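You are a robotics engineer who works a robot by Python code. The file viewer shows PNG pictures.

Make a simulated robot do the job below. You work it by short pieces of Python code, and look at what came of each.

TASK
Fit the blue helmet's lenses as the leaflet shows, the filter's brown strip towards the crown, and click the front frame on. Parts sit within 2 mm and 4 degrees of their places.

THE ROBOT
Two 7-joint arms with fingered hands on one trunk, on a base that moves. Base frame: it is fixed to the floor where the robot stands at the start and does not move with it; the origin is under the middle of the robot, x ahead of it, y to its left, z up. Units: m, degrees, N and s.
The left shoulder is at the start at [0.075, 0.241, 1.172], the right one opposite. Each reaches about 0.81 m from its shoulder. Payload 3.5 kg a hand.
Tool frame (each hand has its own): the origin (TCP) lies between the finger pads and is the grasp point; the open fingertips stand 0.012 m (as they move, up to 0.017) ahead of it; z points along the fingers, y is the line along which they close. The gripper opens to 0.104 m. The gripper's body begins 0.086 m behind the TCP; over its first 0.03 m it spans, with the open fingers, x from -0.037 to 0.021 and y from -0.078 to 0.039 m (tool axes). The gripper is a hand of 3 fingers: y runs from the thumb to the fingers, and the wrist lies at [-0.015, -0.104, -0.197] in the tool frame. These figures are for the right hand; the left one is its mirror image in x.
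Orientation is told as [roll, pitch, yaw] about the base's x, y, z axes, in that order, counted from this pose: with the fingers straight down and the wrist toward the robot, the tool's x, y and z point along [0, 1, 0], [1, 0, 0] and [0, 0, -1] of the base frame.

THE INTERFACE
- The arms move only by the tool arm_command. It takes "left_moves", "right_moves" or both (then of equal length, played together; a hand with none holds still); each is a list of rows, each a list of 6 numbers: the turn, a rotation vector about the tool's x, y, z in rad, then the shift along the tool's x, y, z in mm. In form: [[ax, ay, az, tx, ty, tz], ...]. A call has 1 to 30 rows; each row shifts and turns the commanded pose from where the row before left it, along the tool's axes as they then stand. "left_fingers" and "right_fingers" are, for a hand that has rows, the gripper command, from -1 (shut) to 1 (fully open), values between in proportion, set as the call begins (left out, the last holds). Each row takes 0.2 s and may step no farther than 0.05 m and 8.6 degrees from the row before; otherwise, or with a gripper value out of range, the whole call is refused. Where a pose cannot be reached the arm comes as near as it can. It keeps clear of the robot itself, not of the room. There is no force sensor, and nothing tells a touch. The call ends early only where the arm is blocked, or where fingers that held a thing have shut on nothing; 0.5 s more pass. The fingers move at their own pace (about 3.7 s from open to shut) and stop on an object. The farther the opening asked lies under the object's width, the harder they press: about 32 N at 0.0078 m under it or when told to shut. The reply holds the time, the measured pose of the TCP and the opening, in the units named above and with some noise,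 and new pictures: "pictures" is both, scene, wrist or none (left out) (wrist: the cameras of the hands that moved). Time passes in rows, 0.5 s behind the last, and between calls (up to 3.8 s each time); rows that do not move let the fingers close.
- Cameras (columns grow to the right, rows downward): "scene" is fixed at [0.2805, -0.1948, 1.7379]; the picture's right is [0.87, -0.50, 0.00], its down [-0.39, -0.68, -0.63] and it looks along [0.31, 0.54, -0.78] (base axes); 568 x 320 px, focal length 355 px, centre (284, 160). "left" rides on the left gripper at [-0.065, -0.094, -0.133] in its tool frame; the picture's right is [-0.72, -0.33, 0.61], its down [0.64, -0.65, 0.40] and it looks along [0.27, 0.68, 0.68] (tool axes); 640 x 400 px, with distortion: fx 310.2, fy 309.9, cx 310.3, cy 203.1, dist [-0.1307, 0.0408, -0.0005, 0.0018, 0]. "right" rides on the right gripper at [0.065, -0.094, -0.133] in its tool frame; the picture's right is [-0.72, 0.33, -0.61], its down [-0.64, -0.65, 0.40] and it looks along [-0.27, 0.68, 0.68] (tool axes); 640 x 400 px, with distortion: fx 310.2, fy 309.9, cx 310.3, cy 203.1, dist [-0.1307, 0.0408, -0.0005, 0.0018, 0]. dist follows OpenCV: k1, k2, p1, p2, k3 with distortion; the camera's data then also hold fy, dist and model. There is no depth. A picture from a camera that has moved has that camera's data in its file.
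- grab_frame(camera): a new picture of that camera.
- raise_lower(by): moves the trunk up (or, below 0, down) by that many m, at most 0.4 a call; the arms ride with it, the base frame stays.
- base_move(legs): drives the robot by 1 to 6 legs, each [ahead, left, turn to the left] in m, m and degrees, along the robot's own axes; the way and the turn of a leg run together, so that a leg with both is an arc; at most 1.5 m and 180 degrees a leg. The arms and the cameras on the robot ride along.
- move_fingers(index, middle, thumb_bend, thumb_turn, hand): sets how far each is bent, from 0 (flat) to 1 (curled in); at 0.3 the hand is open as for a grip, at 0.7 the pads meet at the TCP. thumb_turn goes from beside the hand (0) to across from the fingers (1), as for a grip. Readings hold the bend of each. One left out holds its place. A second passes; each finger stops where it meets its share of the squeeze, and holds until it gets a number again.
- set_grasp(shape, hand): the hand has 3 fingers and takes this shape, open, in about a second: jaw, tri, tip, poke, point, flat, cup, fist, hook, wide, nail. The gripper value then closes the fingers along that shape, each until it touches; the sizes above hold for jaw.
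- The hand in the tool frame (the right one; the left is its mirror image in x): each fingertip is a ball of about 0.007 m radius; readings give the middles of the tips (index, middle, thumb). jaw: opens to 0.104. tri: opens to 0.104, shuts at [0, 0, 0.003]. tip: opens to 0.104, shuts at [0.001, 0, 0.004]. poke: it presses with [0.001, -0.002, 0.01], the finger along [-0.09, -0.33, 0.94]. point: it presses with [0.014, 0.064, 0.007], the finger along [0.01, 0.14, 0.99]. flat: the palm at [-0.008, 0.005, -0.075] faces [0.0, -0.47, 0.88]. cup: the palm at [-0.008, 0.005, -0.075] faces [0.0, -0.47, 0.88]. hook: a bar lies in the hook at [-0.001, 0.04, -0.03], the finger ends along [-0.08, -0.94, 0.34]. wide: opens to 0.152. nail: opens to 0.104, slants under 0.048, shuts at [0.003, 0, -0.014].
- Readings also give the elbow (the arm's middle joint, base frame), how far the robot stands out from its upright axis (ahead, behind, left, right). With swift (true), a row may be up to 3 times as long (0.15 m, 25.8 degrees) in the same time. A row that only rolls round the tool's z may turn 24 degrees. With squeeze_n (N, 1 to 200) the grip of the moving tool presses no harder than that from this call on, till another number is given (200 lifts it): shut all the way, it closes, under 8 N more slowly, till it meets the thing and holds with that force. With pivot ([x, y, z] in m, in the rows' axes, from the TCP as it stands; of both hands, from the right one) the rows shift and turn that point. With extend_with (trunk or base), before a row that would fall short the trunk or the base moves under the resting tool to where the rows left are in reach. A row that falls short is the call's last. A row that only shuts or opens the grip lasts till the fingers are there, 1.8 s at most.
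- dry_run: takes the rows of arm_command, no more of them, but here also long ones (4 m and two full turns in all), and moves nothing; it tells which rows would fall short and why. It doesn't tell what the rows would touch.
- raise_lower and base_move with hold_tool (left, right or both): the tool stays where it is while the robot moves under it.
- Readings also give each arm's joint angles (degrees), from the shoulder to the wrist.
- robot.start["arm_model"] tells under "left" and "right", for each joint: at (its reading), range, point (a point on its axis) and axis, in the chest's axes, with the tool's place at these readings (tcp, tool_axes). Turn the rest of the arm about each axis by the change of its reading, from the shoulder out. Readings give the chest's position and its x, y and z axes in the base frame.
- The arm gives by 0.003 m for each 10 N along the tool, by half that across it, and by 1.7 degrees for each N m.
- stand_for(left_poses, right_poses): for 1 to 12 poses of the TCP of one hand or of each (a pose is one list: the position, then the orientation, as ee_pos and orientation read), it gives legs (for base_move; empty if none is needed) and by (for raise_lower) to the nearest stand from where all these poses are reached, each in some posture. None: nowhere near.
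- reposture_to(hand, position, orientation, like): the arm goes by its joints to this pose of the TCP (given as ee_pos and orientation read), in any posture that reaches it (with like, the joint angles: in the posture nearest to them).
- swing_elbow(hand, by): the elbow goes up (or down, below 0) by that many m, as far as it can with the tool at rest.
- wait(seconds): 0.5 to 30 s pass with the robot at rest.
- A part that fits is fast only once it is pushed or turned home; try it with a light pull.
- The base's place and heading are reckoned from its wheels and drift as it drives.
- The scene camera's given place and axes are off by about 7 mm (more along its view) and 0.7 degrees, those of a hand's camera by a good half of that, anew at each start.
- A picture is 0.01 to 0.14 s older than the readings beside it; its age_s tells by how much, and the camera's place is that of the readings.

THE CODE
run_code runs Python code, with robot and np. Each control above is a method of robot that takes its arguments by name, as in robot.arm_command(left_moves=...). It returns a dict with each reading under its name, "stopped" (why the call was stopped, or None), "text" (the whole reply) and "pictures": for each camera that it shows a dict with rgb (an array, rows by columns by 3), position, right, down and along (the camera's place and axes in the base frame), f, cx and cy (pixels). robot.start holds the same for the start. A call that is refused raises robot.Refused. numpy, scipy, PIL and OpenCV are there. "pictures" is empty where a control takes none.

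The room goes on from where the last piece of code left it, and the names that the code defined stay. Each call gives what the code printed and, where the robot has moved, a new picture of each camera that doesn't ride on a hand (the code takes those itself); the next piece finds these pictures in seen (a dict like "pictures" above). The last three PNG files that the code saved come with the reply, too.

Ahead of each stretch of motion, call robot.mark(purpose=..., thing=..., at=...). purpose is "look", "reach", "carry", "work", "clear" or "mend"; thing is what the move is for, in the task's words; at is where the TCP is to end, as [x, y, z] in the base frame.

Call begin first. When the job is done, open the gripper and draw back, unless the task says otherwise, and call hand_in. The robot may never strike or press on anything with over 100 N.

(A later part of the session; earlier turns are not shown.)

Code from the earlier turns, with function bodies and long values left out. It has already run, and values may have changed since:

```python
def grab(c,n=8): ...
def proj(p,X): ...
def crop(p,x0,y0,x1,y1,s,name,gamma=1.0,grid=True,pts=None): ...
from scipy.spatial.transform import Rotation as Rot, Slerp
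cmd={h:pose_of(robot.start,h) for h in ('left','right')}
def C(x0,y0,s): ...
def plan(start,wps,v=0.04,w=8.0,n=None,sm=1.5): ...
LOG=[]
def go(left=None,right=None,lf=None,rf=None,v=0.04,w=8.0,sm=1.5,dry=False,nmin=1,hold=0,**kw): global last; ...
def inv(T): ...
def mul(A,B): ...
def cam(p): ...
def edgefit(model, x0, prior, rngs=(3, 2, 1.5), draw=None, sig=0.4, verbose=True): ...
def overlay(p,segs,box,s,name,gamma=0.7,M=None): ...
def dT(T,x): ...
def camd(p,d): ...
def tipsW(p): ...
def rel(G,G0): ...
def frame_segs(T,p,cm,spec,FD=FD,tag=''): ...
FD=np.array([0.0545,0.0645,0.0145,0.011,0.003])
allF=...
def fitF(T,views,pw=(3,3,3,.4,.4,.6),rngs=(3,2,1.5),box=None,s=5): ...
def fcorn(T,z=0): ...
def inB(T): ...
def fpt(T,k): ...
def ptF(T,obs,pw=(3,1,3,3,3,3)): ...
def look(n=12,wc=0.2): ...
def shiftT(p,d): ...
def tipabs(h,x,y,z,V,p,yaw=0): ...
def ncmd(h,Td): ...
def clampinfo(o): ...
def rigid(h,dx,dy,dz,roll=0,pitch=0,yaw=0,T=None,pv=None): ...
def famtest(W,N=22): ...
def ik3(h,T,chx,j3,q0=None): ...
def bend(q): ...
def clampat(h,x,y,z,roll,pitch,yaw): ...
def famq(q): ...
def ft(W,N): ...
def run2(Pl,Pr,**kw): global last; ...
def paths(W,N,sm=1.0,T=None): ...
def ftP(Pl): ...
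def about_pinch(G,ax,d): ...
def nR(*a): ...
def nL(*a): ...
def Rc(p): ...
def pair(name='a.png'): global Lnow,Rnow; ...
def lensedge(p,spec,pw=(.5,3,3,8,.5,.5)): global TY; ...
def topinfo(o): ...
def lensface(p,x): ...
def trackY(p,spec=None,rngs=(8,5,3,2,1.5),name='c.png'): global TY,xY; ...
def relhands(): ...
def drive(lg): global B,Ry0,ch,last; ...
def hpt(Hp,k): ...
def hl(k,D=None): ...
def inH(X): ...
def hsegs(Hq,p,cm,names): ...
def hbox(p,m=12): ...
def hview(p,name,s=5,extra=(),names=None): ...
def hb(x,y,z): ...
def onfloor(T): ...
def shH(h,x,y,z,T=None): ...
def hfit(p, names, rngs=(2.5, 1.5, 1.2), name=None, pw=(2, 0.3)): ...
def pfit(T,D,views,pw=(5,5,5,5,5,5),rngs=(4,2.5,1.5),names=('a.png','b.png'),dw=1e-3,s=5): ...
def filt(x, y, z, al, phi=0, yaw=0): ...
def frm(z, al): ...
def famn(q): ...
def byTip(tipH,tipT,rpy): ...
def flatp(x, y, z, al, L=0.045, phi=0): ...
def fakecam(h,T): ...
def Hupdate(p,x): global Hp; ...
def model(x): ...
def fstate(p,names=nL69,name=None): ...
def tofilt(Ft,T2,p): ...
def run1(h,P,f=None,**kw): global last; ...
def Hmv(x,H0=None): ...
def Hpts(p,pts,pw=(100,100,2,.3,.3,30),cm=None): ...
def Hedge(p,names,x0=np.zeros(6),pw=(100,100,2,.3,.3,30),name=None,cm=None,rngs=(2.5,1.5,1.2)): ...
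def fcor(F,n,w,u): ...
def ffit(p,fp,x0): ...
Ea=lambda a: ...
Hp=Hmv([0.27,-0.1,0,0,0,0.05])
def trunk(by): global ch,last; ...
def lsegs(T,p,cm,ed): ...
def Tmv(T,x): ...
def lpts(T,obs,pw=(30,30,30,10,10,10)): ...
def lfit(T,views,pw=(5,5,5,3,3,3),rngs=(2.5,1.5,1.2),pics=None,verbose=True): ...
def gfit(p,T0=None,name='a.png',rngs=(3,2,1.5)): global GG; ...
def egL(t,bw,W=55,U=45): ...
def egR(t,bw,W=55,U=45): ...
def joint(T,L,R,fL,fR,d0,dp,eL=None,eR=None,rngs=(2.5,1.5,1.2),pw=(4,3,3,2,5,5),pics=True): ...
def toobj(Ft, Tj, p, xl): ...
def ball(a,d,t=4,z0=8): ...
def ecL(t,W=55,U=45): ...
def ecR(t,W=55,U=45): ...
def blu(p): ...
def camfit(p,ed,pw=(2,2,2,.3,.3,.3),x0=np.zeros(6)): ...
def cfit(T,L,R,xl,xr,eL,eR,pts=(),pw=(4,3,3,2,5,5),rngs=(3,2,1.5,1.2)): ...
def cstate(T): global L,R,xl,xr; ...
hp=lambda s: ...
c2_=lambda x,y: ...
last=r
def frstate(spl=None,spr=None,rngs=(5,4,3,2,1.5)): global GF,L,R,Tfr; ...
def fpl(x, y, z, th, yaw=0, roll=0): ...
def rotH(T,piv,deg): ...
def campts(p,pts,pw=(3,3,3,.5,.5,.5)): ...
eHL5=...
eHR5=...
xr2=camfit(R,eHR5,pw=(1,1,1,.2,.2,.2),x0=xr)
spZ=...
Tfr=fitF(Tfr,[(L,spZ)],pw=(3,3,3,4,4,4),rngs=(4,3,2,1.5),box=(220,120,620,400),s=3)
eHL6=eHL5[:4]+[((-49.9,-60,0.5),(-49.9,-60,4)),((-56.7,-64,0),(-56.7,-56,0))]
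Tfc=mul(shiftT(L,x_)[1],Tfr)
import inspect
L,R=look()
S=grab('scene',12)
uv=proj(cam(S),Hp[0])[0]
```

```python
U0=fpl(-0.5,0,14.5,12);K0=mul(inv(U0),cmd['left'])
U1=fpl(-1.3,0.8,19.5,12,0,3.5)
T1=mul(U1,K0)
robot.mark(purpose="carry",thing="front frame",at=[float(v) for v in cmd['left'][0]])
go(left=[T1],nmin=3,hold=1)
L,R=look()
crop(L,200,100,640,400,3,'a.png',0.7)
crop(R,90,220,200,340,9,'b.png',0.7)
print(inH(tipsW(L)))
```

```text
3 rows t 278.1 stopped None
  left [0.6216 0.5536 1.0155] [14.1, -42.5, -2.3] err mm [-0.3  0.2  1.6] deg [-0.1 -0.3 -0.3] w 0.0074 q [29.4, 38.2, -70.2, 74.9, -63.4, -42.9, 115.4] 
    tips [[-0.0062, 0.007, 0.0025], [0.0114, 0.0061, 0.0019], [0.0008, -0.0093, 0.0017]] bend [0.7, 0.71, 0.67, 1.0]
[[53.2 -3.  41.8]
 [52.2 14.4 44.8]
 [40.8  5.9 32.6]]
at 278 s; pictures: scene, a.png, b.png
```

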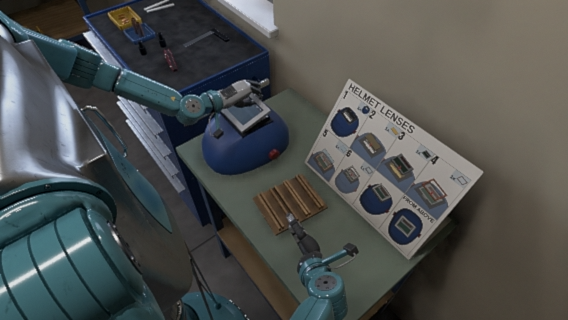

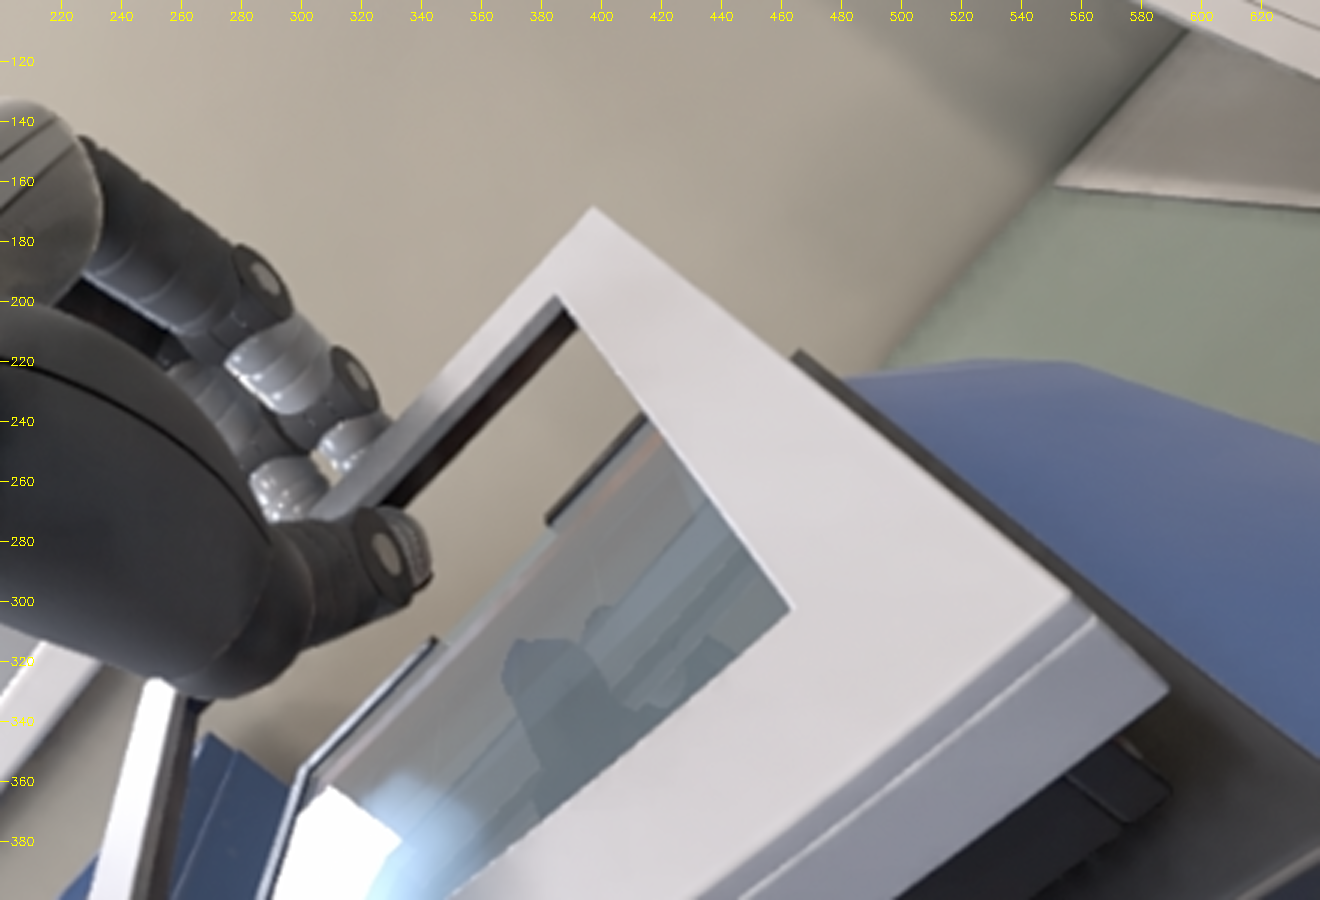

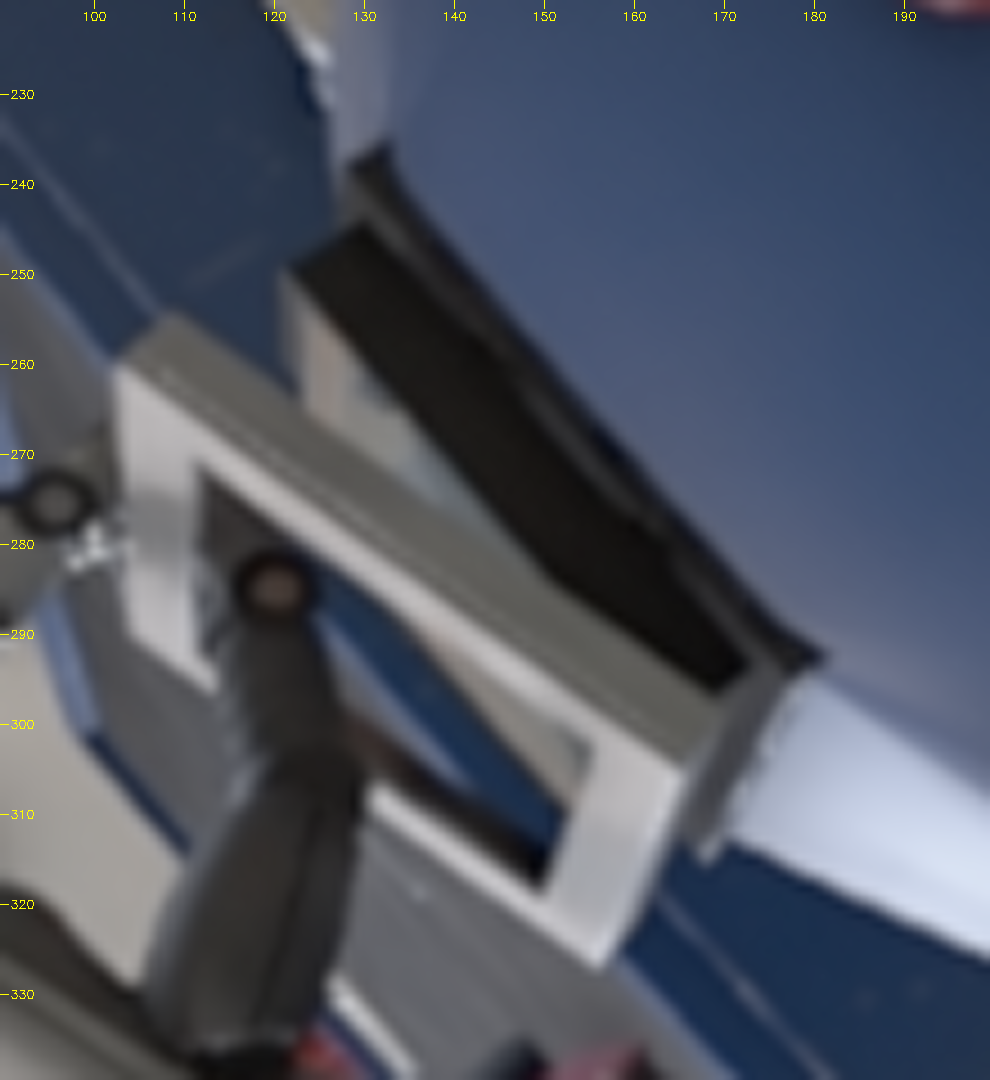

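```python
c=C(200,100,3)
obs=[(L,'FRo',c(594,205)),(L,'FRi',c(557,294)),(L,'NRi',c(791,609)),(L,'NRo',c(1069,592)),(L,'NRb',c(1170,689))]
Tfr=ptF(U1,obs,pw=(3,3,3,3,3,3))
Tfr=fitF(Tfr,[(L,spZ)],pw=(3,3,3,4,4,4),rngs=(4,3,2,1.5),box=(200,120,640,400),s=3)
print('raw',inH(fcorn(Tfr,-FD[3])))
eHL7=[((49.9,19,14.1),(49.9,57,14.1)),((49.9,-18,14.1),(49.9,-35,14.1)),((47,60,14.1),(15,60,14.1)),((50,-66.8,0),(-38,-66.8,0)),((-49.9,-60,0.5),(-49.9,-60,5)),((-49.9,-59,0),(-49.9,-56.5,0)),((-56.7,-63,0),(-56.7,-57,0))]
x0=campts(L,[((56.7,-66.8,0),c(799,348)),((-49.9,-60,0),c(1173,792)),((49.9,60,14.1),c(301,769))])
xl3=camfit(L,eHL7,(2,2,2,.4,.4,.4),x0)
cr,Sx=shiftT(L,xl3);Tfc=mul(Sx,Tfr)
print('cor',inH(fcorn(Tfc,-FD[3])))
overlay(L,lsegs(Hp,L,cr,eHL7)+frame_segs(Tfc,L,cr,spZ),(200,120,640,400),3,'b.png')
xr2=camfit(R,eHR5,(2,2,2,.3,.3,.3),xr2);crr=camd(R,xr2)
overlay(R,lsegs(Hp,R,crr,eHR5)+frame_segs(Tfc,R,crr,allF),(90,220,200,340),9,'c.png')
```

```text
pt [ 0.24 -0.03  1.21 -0.31 -0.33  0.51] [ 0.2  0.3 -0.2 -0.3 -0.2  0.   0.1  0.3  0.1 -0.3]
LtoF:55/-0.10/0.10 LtiF:42/0.20/0.10 LtoR:87/0.00/0.20 LtiR:43/0.10/0.10 LtiL:7/-0.00/0.00 LtiN:65/0.20/0.10 LtoN:65/-0.20/0.00 LboN:43/0.10/0.00
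[-0.23  0.04  0.33  0.32 -0.23  0.15  0.    0.    0.    0.    0.    0.  ] [0.17 0.05 0.08 0.09 0.08 0.09]
tips [[56.7, -4.5, -5.1], [56.5, 13.1, -3.0], [42.7, 4.1, -11.9]]
raw [[ 50.8  66.2  38.7]
 [ 53.9 -62.5  31.3]
 [-52.4 -63.7   7.6]
 [-55.5  65.   15. ]]
left pts [ 0.27 -1.49 -0.74 -0.35 -0.4  -0.63] [-0.3 -0.1  0.1 -0.   0.2  0.2]
0:27/-0.01/0.10 2:19/0.07/0.05 3:68/0.19/0.33 4:10/0.06/0.13 5:6/0.11/0.16 6:9/-0.06/0.05
left [ 0.03 -1.79 -1.15 -0.35 -0.51 -0.28]
cor [[ 48.9  66.   40. ]
 [ 53.3 -62.7  33.1]
 [-53.  -65.1   8.9]
 [-57.4  63.7  15.7]]
0:24/-0.68/0.10 1:25/0.32/0.10 2:3/0.10/0.00 3:2/-0.14/0.05 4:7/0.02/0.10
right [ 3.44 -0.05 -4.58  0.09 -0.06 -0.16]
at 278 s; pictures: a.png, b.png, c.png
```

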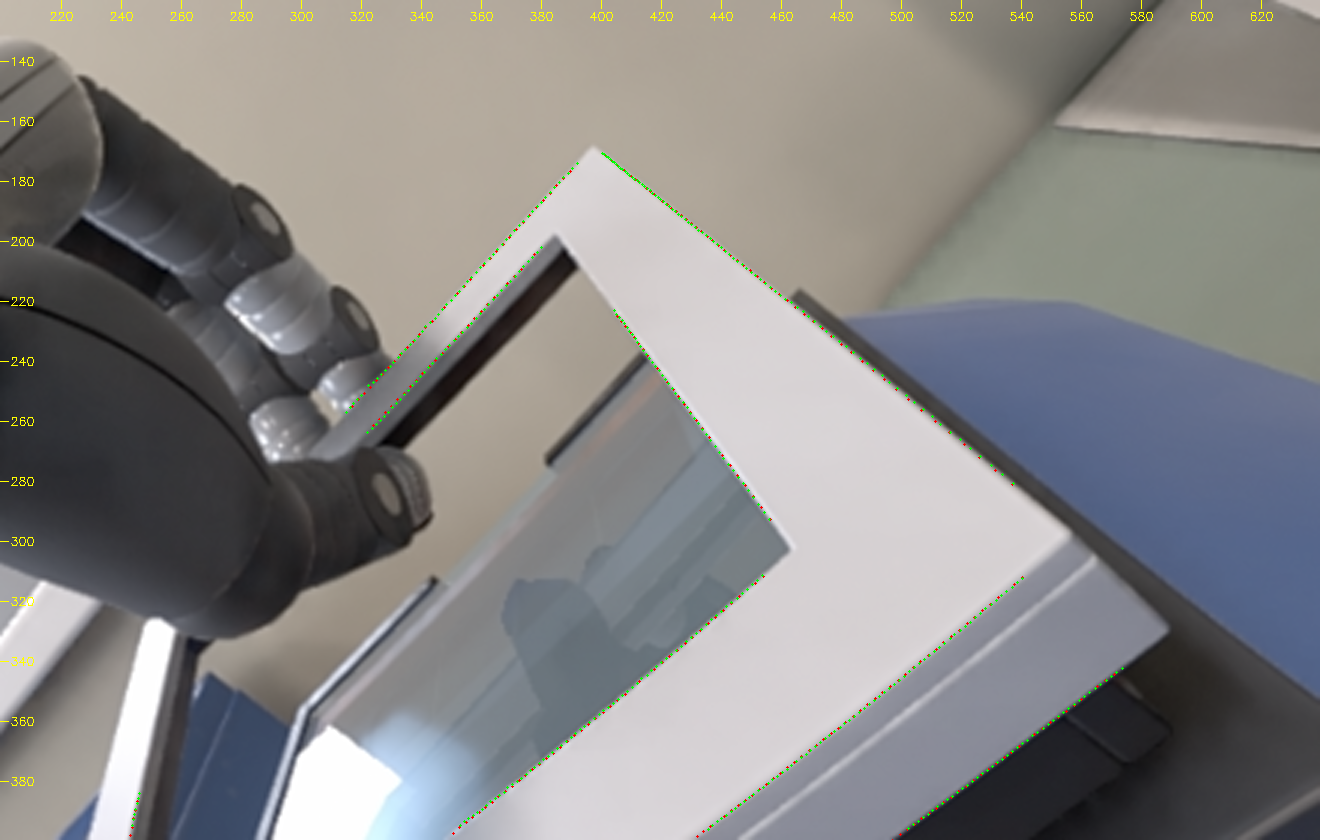

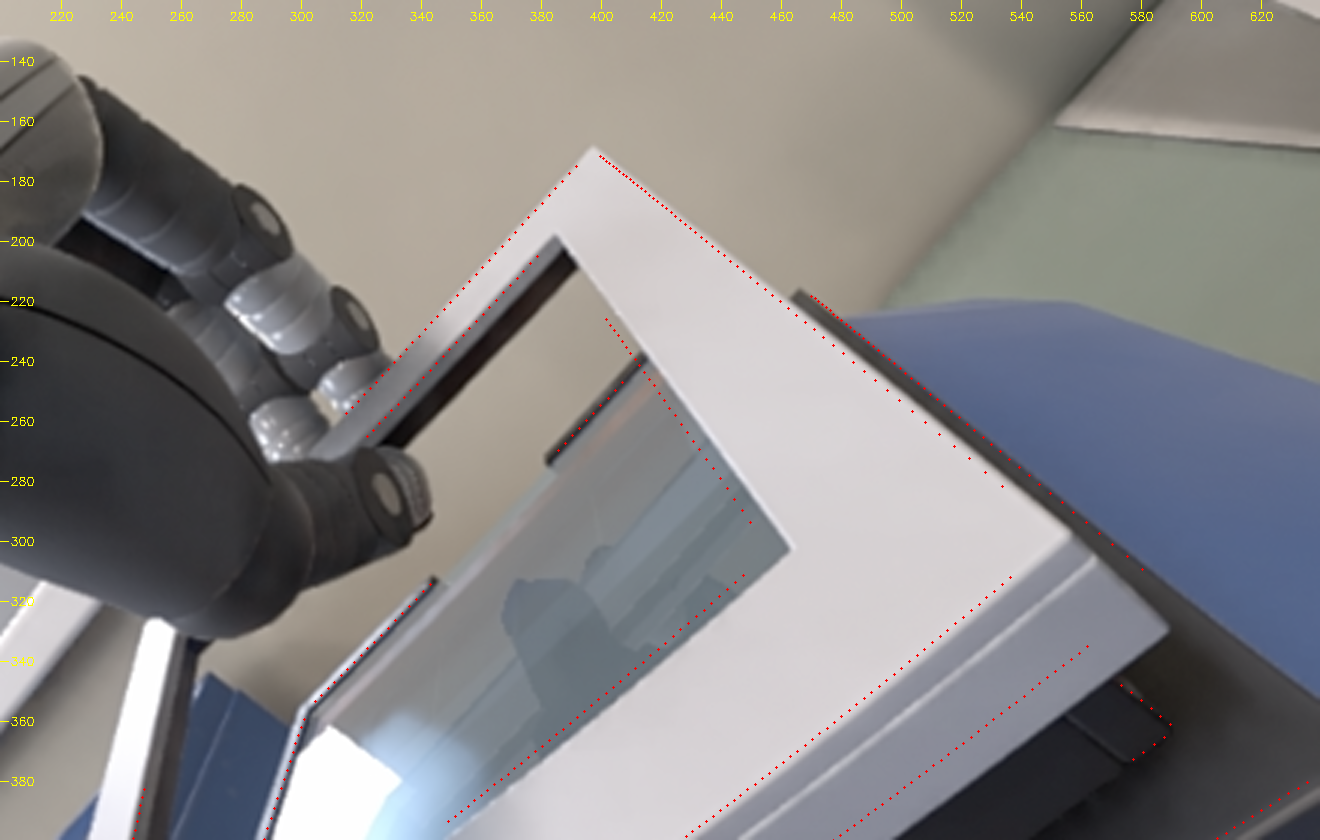

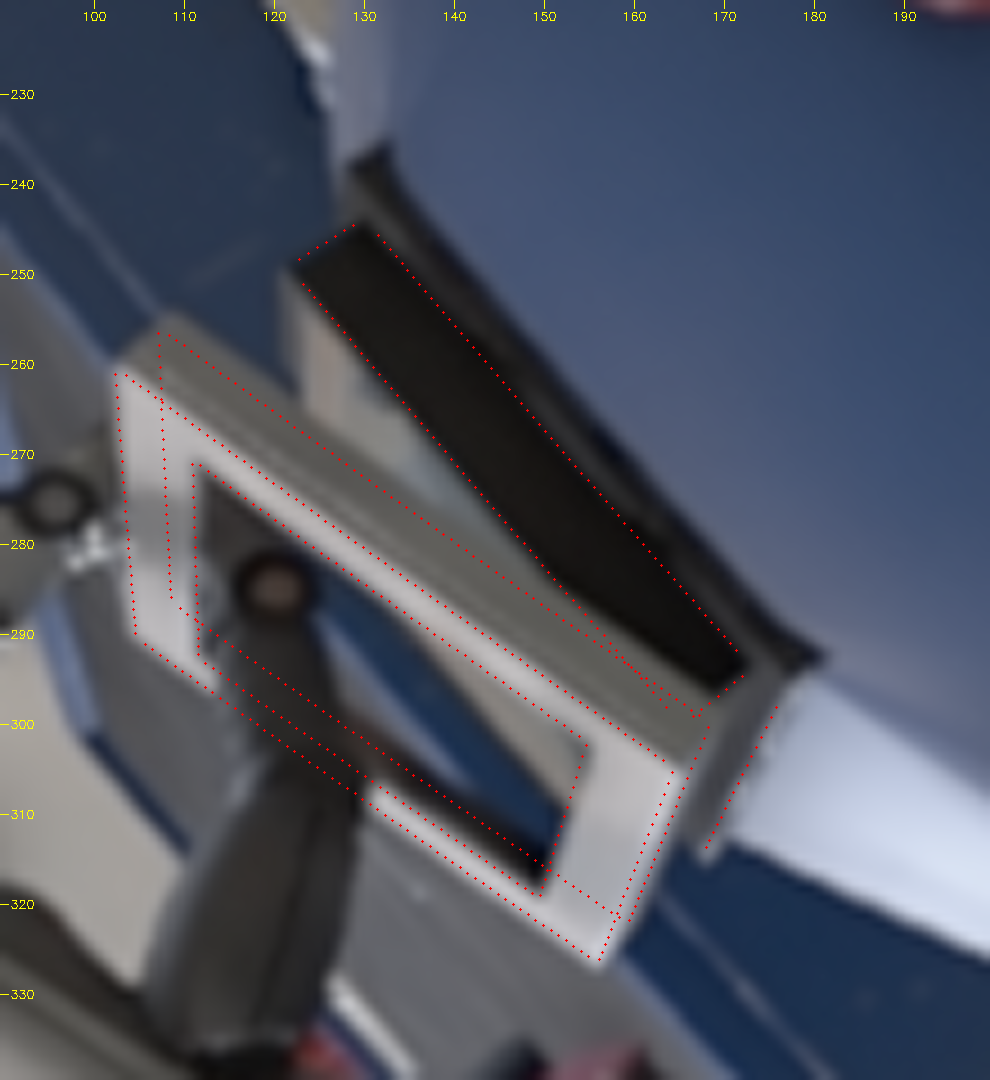

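```python
print(FD)
spR=[('to','F',0.05,0.4),('ti','F',0.05,0.4),('to','R',0.05,0.95),('bo','R',0.05,0.27),('bo','R',0.82,0.97),('ti','R',0.05,0.95),('to','N',0.05,0.95),('ti','N',0.1,0.9),('to','L',0.6,0.95),('ti','L',0.55,0.95)]
def hedges(d):
    hz=14.3+d[0];a=49.9+d[1];b=60+d[1];fa=56.7+d[2];fb=66.8+d[2]
    eL=[((a,19,hz),(a,57,hz)),((a,-18,hz),(a,-38,hz)),((47,b,hz),(15,b,hz)),((52,-fb,0),(-38,-fb,0)),((-a,-b,0.5),(-a,-b,5)),((-a,-59,0),(-a,-56.5,0)),((-fa,-63,0),(-fa,-57,0)),((fa,-66,0),(fa,-64.5,0))]
    eR=[((46,-b,hz),(-15,-b,hz)),((46,-b,0),(-46,-b,0)),((a,-b,2),(a,-b,12)),((-a,-b,1),(-a,-b,6)),((-fa,-55,0),(-fa,55,0))]
    return eL,eR
def joint(T,x0l,x0r,hed=hedges,spl=spZ,spr=spR,rngs=(2.5,1.5,1.2)):
    def model(x):
        TT=dT(T,x[:6]);cl=camd(L,x[6:12]);cr_=camd(R,x[12:18]);eL,eR=hed(x[18:21])
        return frame_segs(TT,L,cl,spl,FD,'L')+frame_segs(TT,R,cr_,spr,FD,'R')+lsegs(Hp,L,cl,eL)+lsegs(Hp,R,cr_,eR)
    xi=np.r_[np.zeros(6),x0l,x0r,0,0,0]
    x,sd,M=edgefit(model,xi,lambda x:np.r_[x[:6]/4,x[6:9]/2,x[9:12]/.5,(x[12:15]-x0r[:3])/3,x[15:18]/.5,x[18:21]/np.array([.4,.2,.3])],rngs)
    print(x.round(2),sd[:6].round(2));TT=dT(T,x[:6])
    overlay(L,model(x),(200,120,640,400),3,'a.png',M=M);overlay(R,model(x),(90,220,200,340),9,'b.png',M=M)
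    print(inH(fcorn(TT,-FD[3])));print('zyx',Rot.from_matrix(Hp[1].T@TT[1]).as_euler('ZYX',degrees=True).round(2))
    return TT,x
Tfc,xj=joint(Tfc,xl3,xr2)
```

```text
[0.0545 0.0645 0.0141 0.0118 0.003 ]
LtoF:56/-0.11/0.10 LtiF:42/0.19/0.10 LtoR:87/0.01/0.18 LtiR:43/0.09/0.09 LtiL:7/-0.00/0.00 LtiN:65/0.19/0.09 LtoN:65/-0.28/0.07 LboN:43/0.10/0.01 RtoF:5/-0.06/0.12 RtiF:3/1.08/0.08 RtoR:34/0.21/0.08 RboR:8/-0.21/0.00 RboR:5/-0.07/0.01 RtiR:22/0.62/0.12 RtoN:1/-0.96/0.00 RtiN:7/0.19/0.09 RtoL:11/-0.20/0.00 RtiL:9/0.89/0.10 0:27/0.10/0.09 1:18/0.74/0.05 2:19/0.08/0.09 3:72/0.01/0.13 4:10/0.10/0.09 5:6/0.01/0.15 7:3/0.29/0.00 0:20/-0.01/0.08 1:29/0.03/0.19 2:3/0.01/0.00 3:3/0.02/0.00 4:7/-0.07/0.13
[ 0.34 -0.4   0.72  0.55  0.05 -0.33  0.19 -2.13 -1.2  -0.09 -0.47  0.35  3.88 -0.98 -4.82 -0.05 -0.12 -0.16  1.17 -0.13  0.12] [0.22 0.17 0.26 0.12 0.14 0.13]
[[ 49.3  65.4  41.3]
 [ 53.2 -63.3  33.1]
 [-53.  -65.    9. ]
 [-57.   63.6  17.2]]
zyx [  0.94 -12.78   3.75]
at 278 s; pictures: a.png, b.png
```

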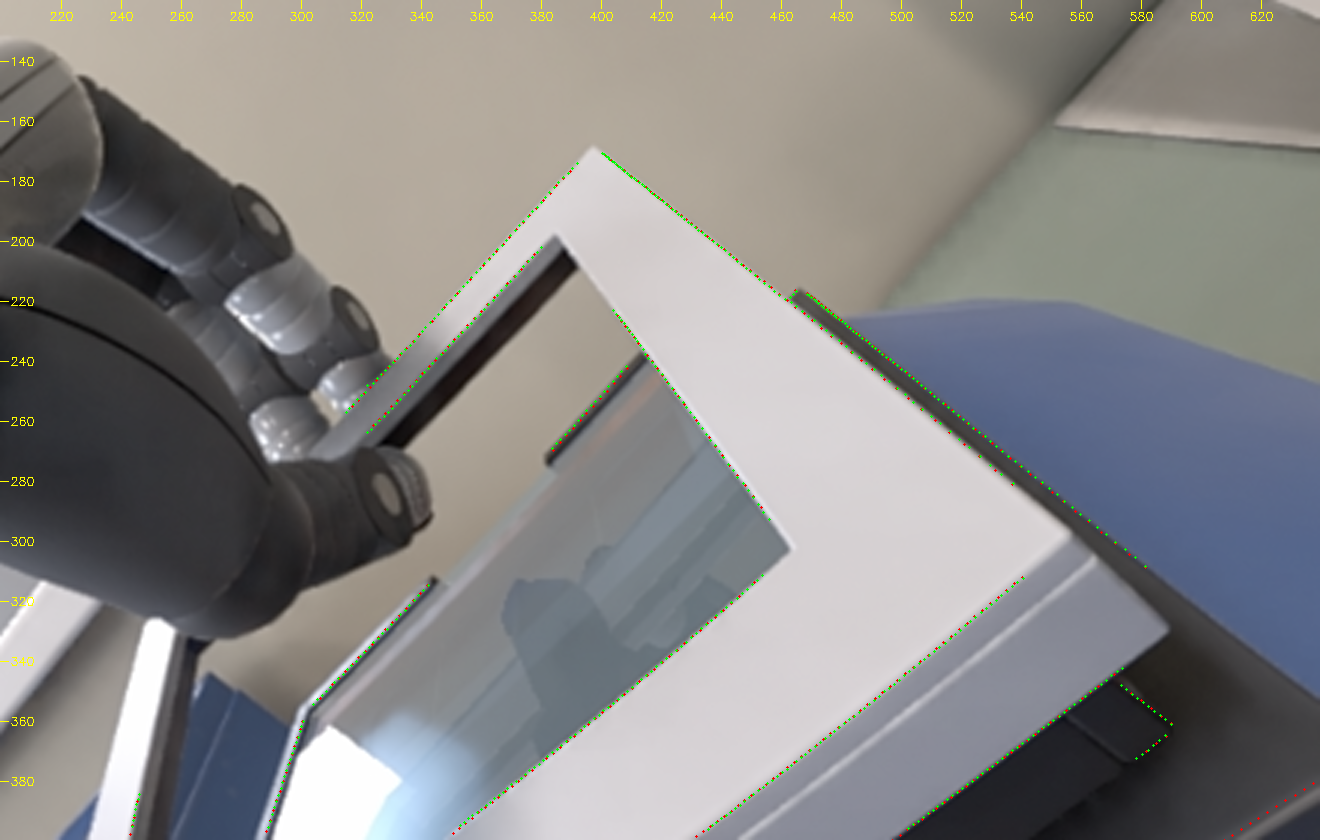

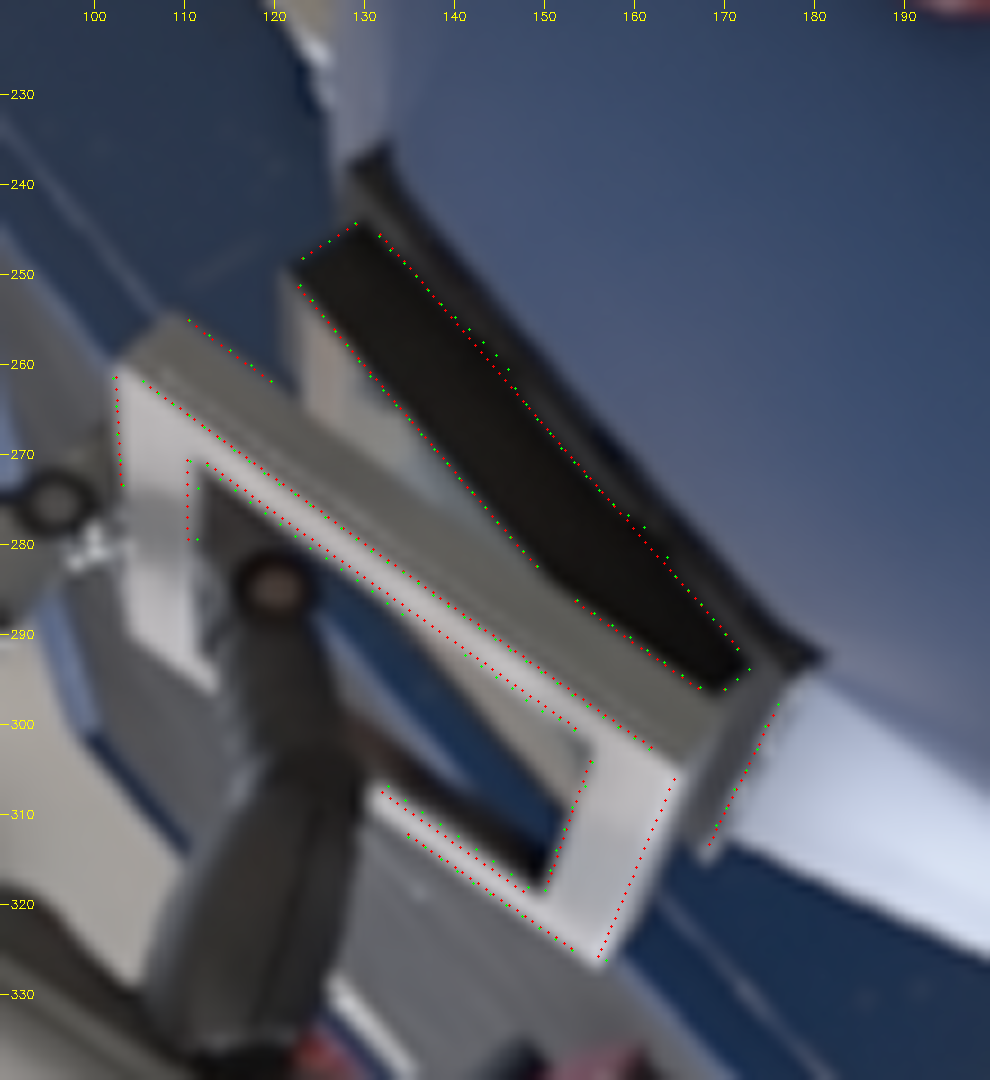

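```python
K1=mul(inv(Tfc),cmd['left']);GF=mul(inv(L['tool']),Tfr);Sx=mul(Tfc,inv(Tfr))
print('now',inH(Tfc[0]+Tfc[1]@np.array([-0.0515,0,-0.003])))
Ua=fpl(-2.3,0.3,21.5,12.7,-0.45,3.0);Ub=fpl(-2.0,0.7,15.3,12.5,-0.4,0)
Ta,Tb=mul(Ua,K1),mul(Ub,K1)
print(inH([cmd['left'][0],Ta[0],Tb[0]]));print(inH(fcorn(Ua,-FD[3])),inH(fcorn(Ub,-FD[3])))
P=plan(cmd['left'],[Ta],0.04,8,2,1.5)+plan(Ta,[Tb],0.04,8,4,1.5)
robot.mark(purpose="carry",thing="front frame",at=[float(v) for v in Tb[0]])
run1('left',P)
L,R=look()
crop(L,200,100,640,400,3,'a.png',0.7)
crop(R,90,220,200,340,9,'b.png',0.7)
print(inH(tipsW(L)))
```

```text
now [-54.   -1.3  22.3]
[[46.1  2.9 39.7]
 [46.4  1.9 38.7]
 [46.8  2.2 32. ]]
[[ 51.3  64.3  39.5]
 [ 51.8 -64.5  32.9]
 [-54.6 -63.6   9. ]
 [-55.   65.2  15.6]] [[ 52.3  64.5  29.7]
 [ 51.4 -64.5  29.7]
 [-55.  -63.8   6.1]
 [-54.1  65.2   6.1]]
t 279.6 stopped None
  left [0.6234 0.5527 1.0061] [9.4, -42.5, -1.2] err mm [ 0.7 -0.1 -0.2] deg [ 0.1 -0.  -0.2] w 0.0074 q [29.5, 38.2, -70.4, 72.1, -68.3, -39.3, 123.9] 
    tips [[-0.0062, 0.007, 0.0025], [0.0114, 0.0061, 0.0019], [0.0008, -0.0093, 0.0017]] bend [0.7, 0.71, 0.67, 1.0]
[[54.1 -4.1 33.9]
 [53.7 13.4 35.8]
 [41.9  4.6 24.3]]
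at 280 s; pictures: scene, a.png, b.png
```

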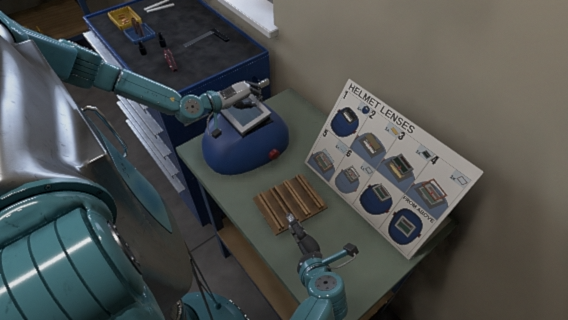

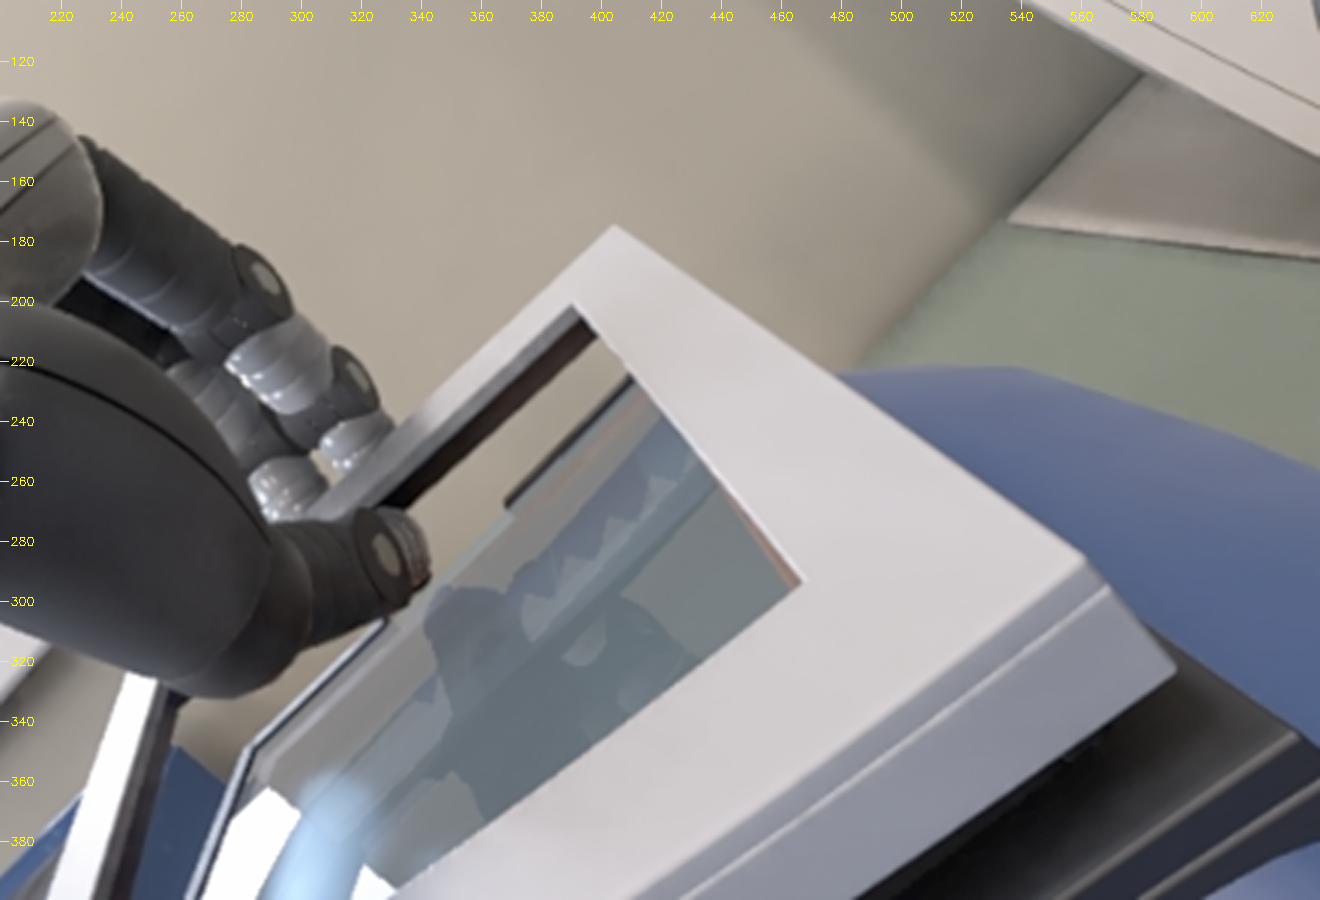

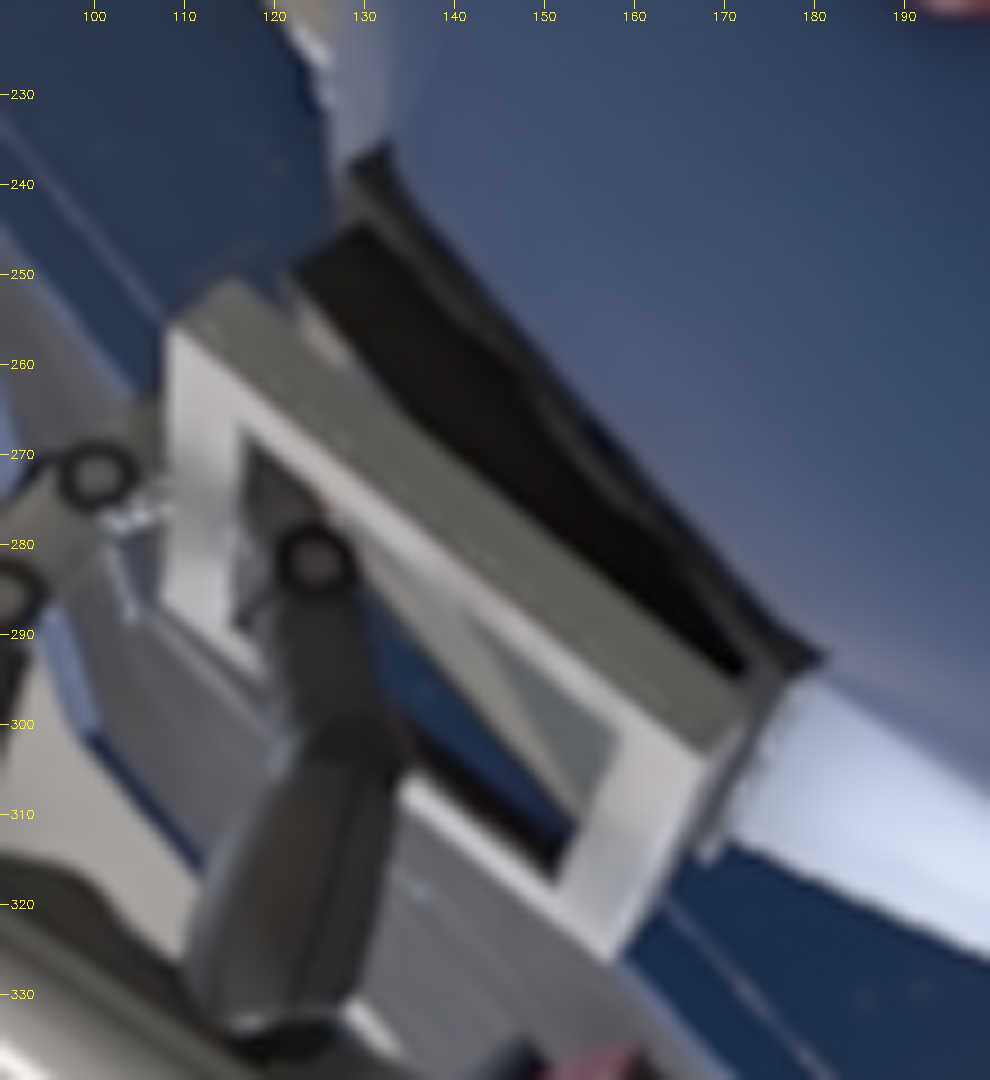

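```python
c=C(200,100,3)
obs=[(L,'FRo',c(614,224)),(L,'FRi',c(573,304)),(L,'NRi',c(803,582)),(L,'NRo',c(1085,556)),(L,'NRb',c(1178,669))]
Tfr=ptF(mul(L['tool'],GF),obs,pw=(3,3,3,3,3,3))
Tfr=fitF(Tfr,[(L,spZ)],pw=(3,3,3,4,4,4),rngs=(3,2,1.5))
print('in hand',rel(mul(inv(L['tool']),Tfr),GF))
print('raw',inH(fcorn(Tfr,-FD[3])))
def hedges2(d):
    hz=14.3+d[0];a=49.9+d[1];b=60+d[1];fa=56.7+d[2];fb=66.8+d[2]
    eL=[((a,19,hz),(a,57,hz)),((a,-18,hz),(a,-42,hz)),((47,b,hz),(15,b,hz)),((-47,-fb,0),(-55,-fb,0)),((-fa,-65,0),(-fa,-52,0))]
    eR=[((46,-b,hz),(20,-b,hz)),((46,-b,0),(-36,-b,0)),((a,-b,2),(a,-b,12)),((-fa,-55,0),(-fa,55,0))]
    return eL,eR
spR2=[('to','F',0.05,0.4),('ti','F',0.05,0.4),('to','R',0.05,0.95),('bo','R',0.4,0.93),('ti','R',0.05,0.95),('ti','N',0.1,0.9),('to','L',0.6,0.95),('ti','L',0.55,0.95)]
x0=campts(L,[((-56.7,-66.8,0),c(1294,734)),((49.9,60,15),c(246,747)),((49.9,-16,15),c(504,499))])
Tfc,xj=joint(mul(shiftT(L,x0)[1],Tfr),x0,xj[12:18],hedges2,spZ,spR2)
```

```text
pt [ 0.5  -1.34  1.94  4.27  2.87  0.96] [ 0.2  0.2 -0.2 -0.2 -0.2  0.   0.   0.4  0.1 -0.4]
LtoF:55/-0.10/0.10 LtiF:42/0.20/0.10 LtoR:82/-0.01/0.01 LtiR:39/0.10/0.10 LtiL:11/0.00/0.00 LtiN:69/0.20/0.00 LtoN:80/-0.20/0.00 LboN:51/0.10/0.00
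[-0.16 -0.01  0.28  0.23 -0.15  0.02  0.    0.    0.    0.    0.    0.  ] [0.16 0.05 0.07 0.09 0.08 0.09]
tips [[56.5, -4.5, -4.4], [56.6, 13.1, -3.7], [43.1, 3.7, -12.5]]
in hand [ 0.35 -1.37  2.22  4.5   2.72  0.96]
raw [[ 52.   65.2  31.1]
 [ 54.3 -63.4  22. ]
 [-53.2 -64.1   4.1]
 [-55.5  64.5  13.3]]
left pts [-0.1  -1.69 -1.24 -0.37 -0.15 -0.16] [-0.  -0.  -0.1  0.2  0.1 -0.1]
LtoF:55/-0.10/0.10 LtiF:42/0.20/0.10 LtoR:82/-0.01/0.08 LtiR:39/0.00/0.09 LtiL:11/0.01/0.00 LtiN:69/0.21/0.10 LtoN:80/-0.29/0.10 LboN:51/0.09/0.00 RtoF:6/-0.04/0.12 RtiF:2/0.60/0.46 RtoR:34/0.09/0.01 RboR:15/-0.31/0.00 RtiR:22/0.42/0.15 RtiN:7/-0.36/0.28 RtoL:11/-0.25/0.00 RtiL:8/0.83/0.00 0:28/0.10/0.10 1:22/0.48/0.10 2:20/0.06/0.19 3:20/-0.01/0.10 4:36/0.01/0.01 0:8/-0.16/0.05 1:22/0.19/0.25 2:3/-0.02/0.09 3:7/-0.19/0.09
[ 0.31  0.01  0.73  0.55  0.31 -0.15 -0.35 -2.42 -0.91 -0.44 -0.01  0.51  3.35 -1.39 -4.43 -0.22 -0.03  0.08  0.67  0.03 -0.  ] [0.35 0.29 0.31 0.12 0.21 0.2 ]
[[ 50.4  64.6  32.8]
 [ 53.5 -63.9  22.7]
 [-54.2 -65.1   5.7]
 [-57.2  63.4  15.7]]
zyx [ 0.64 -9.01  4.52]
at 280 s; pictures: a.png, b.png
```

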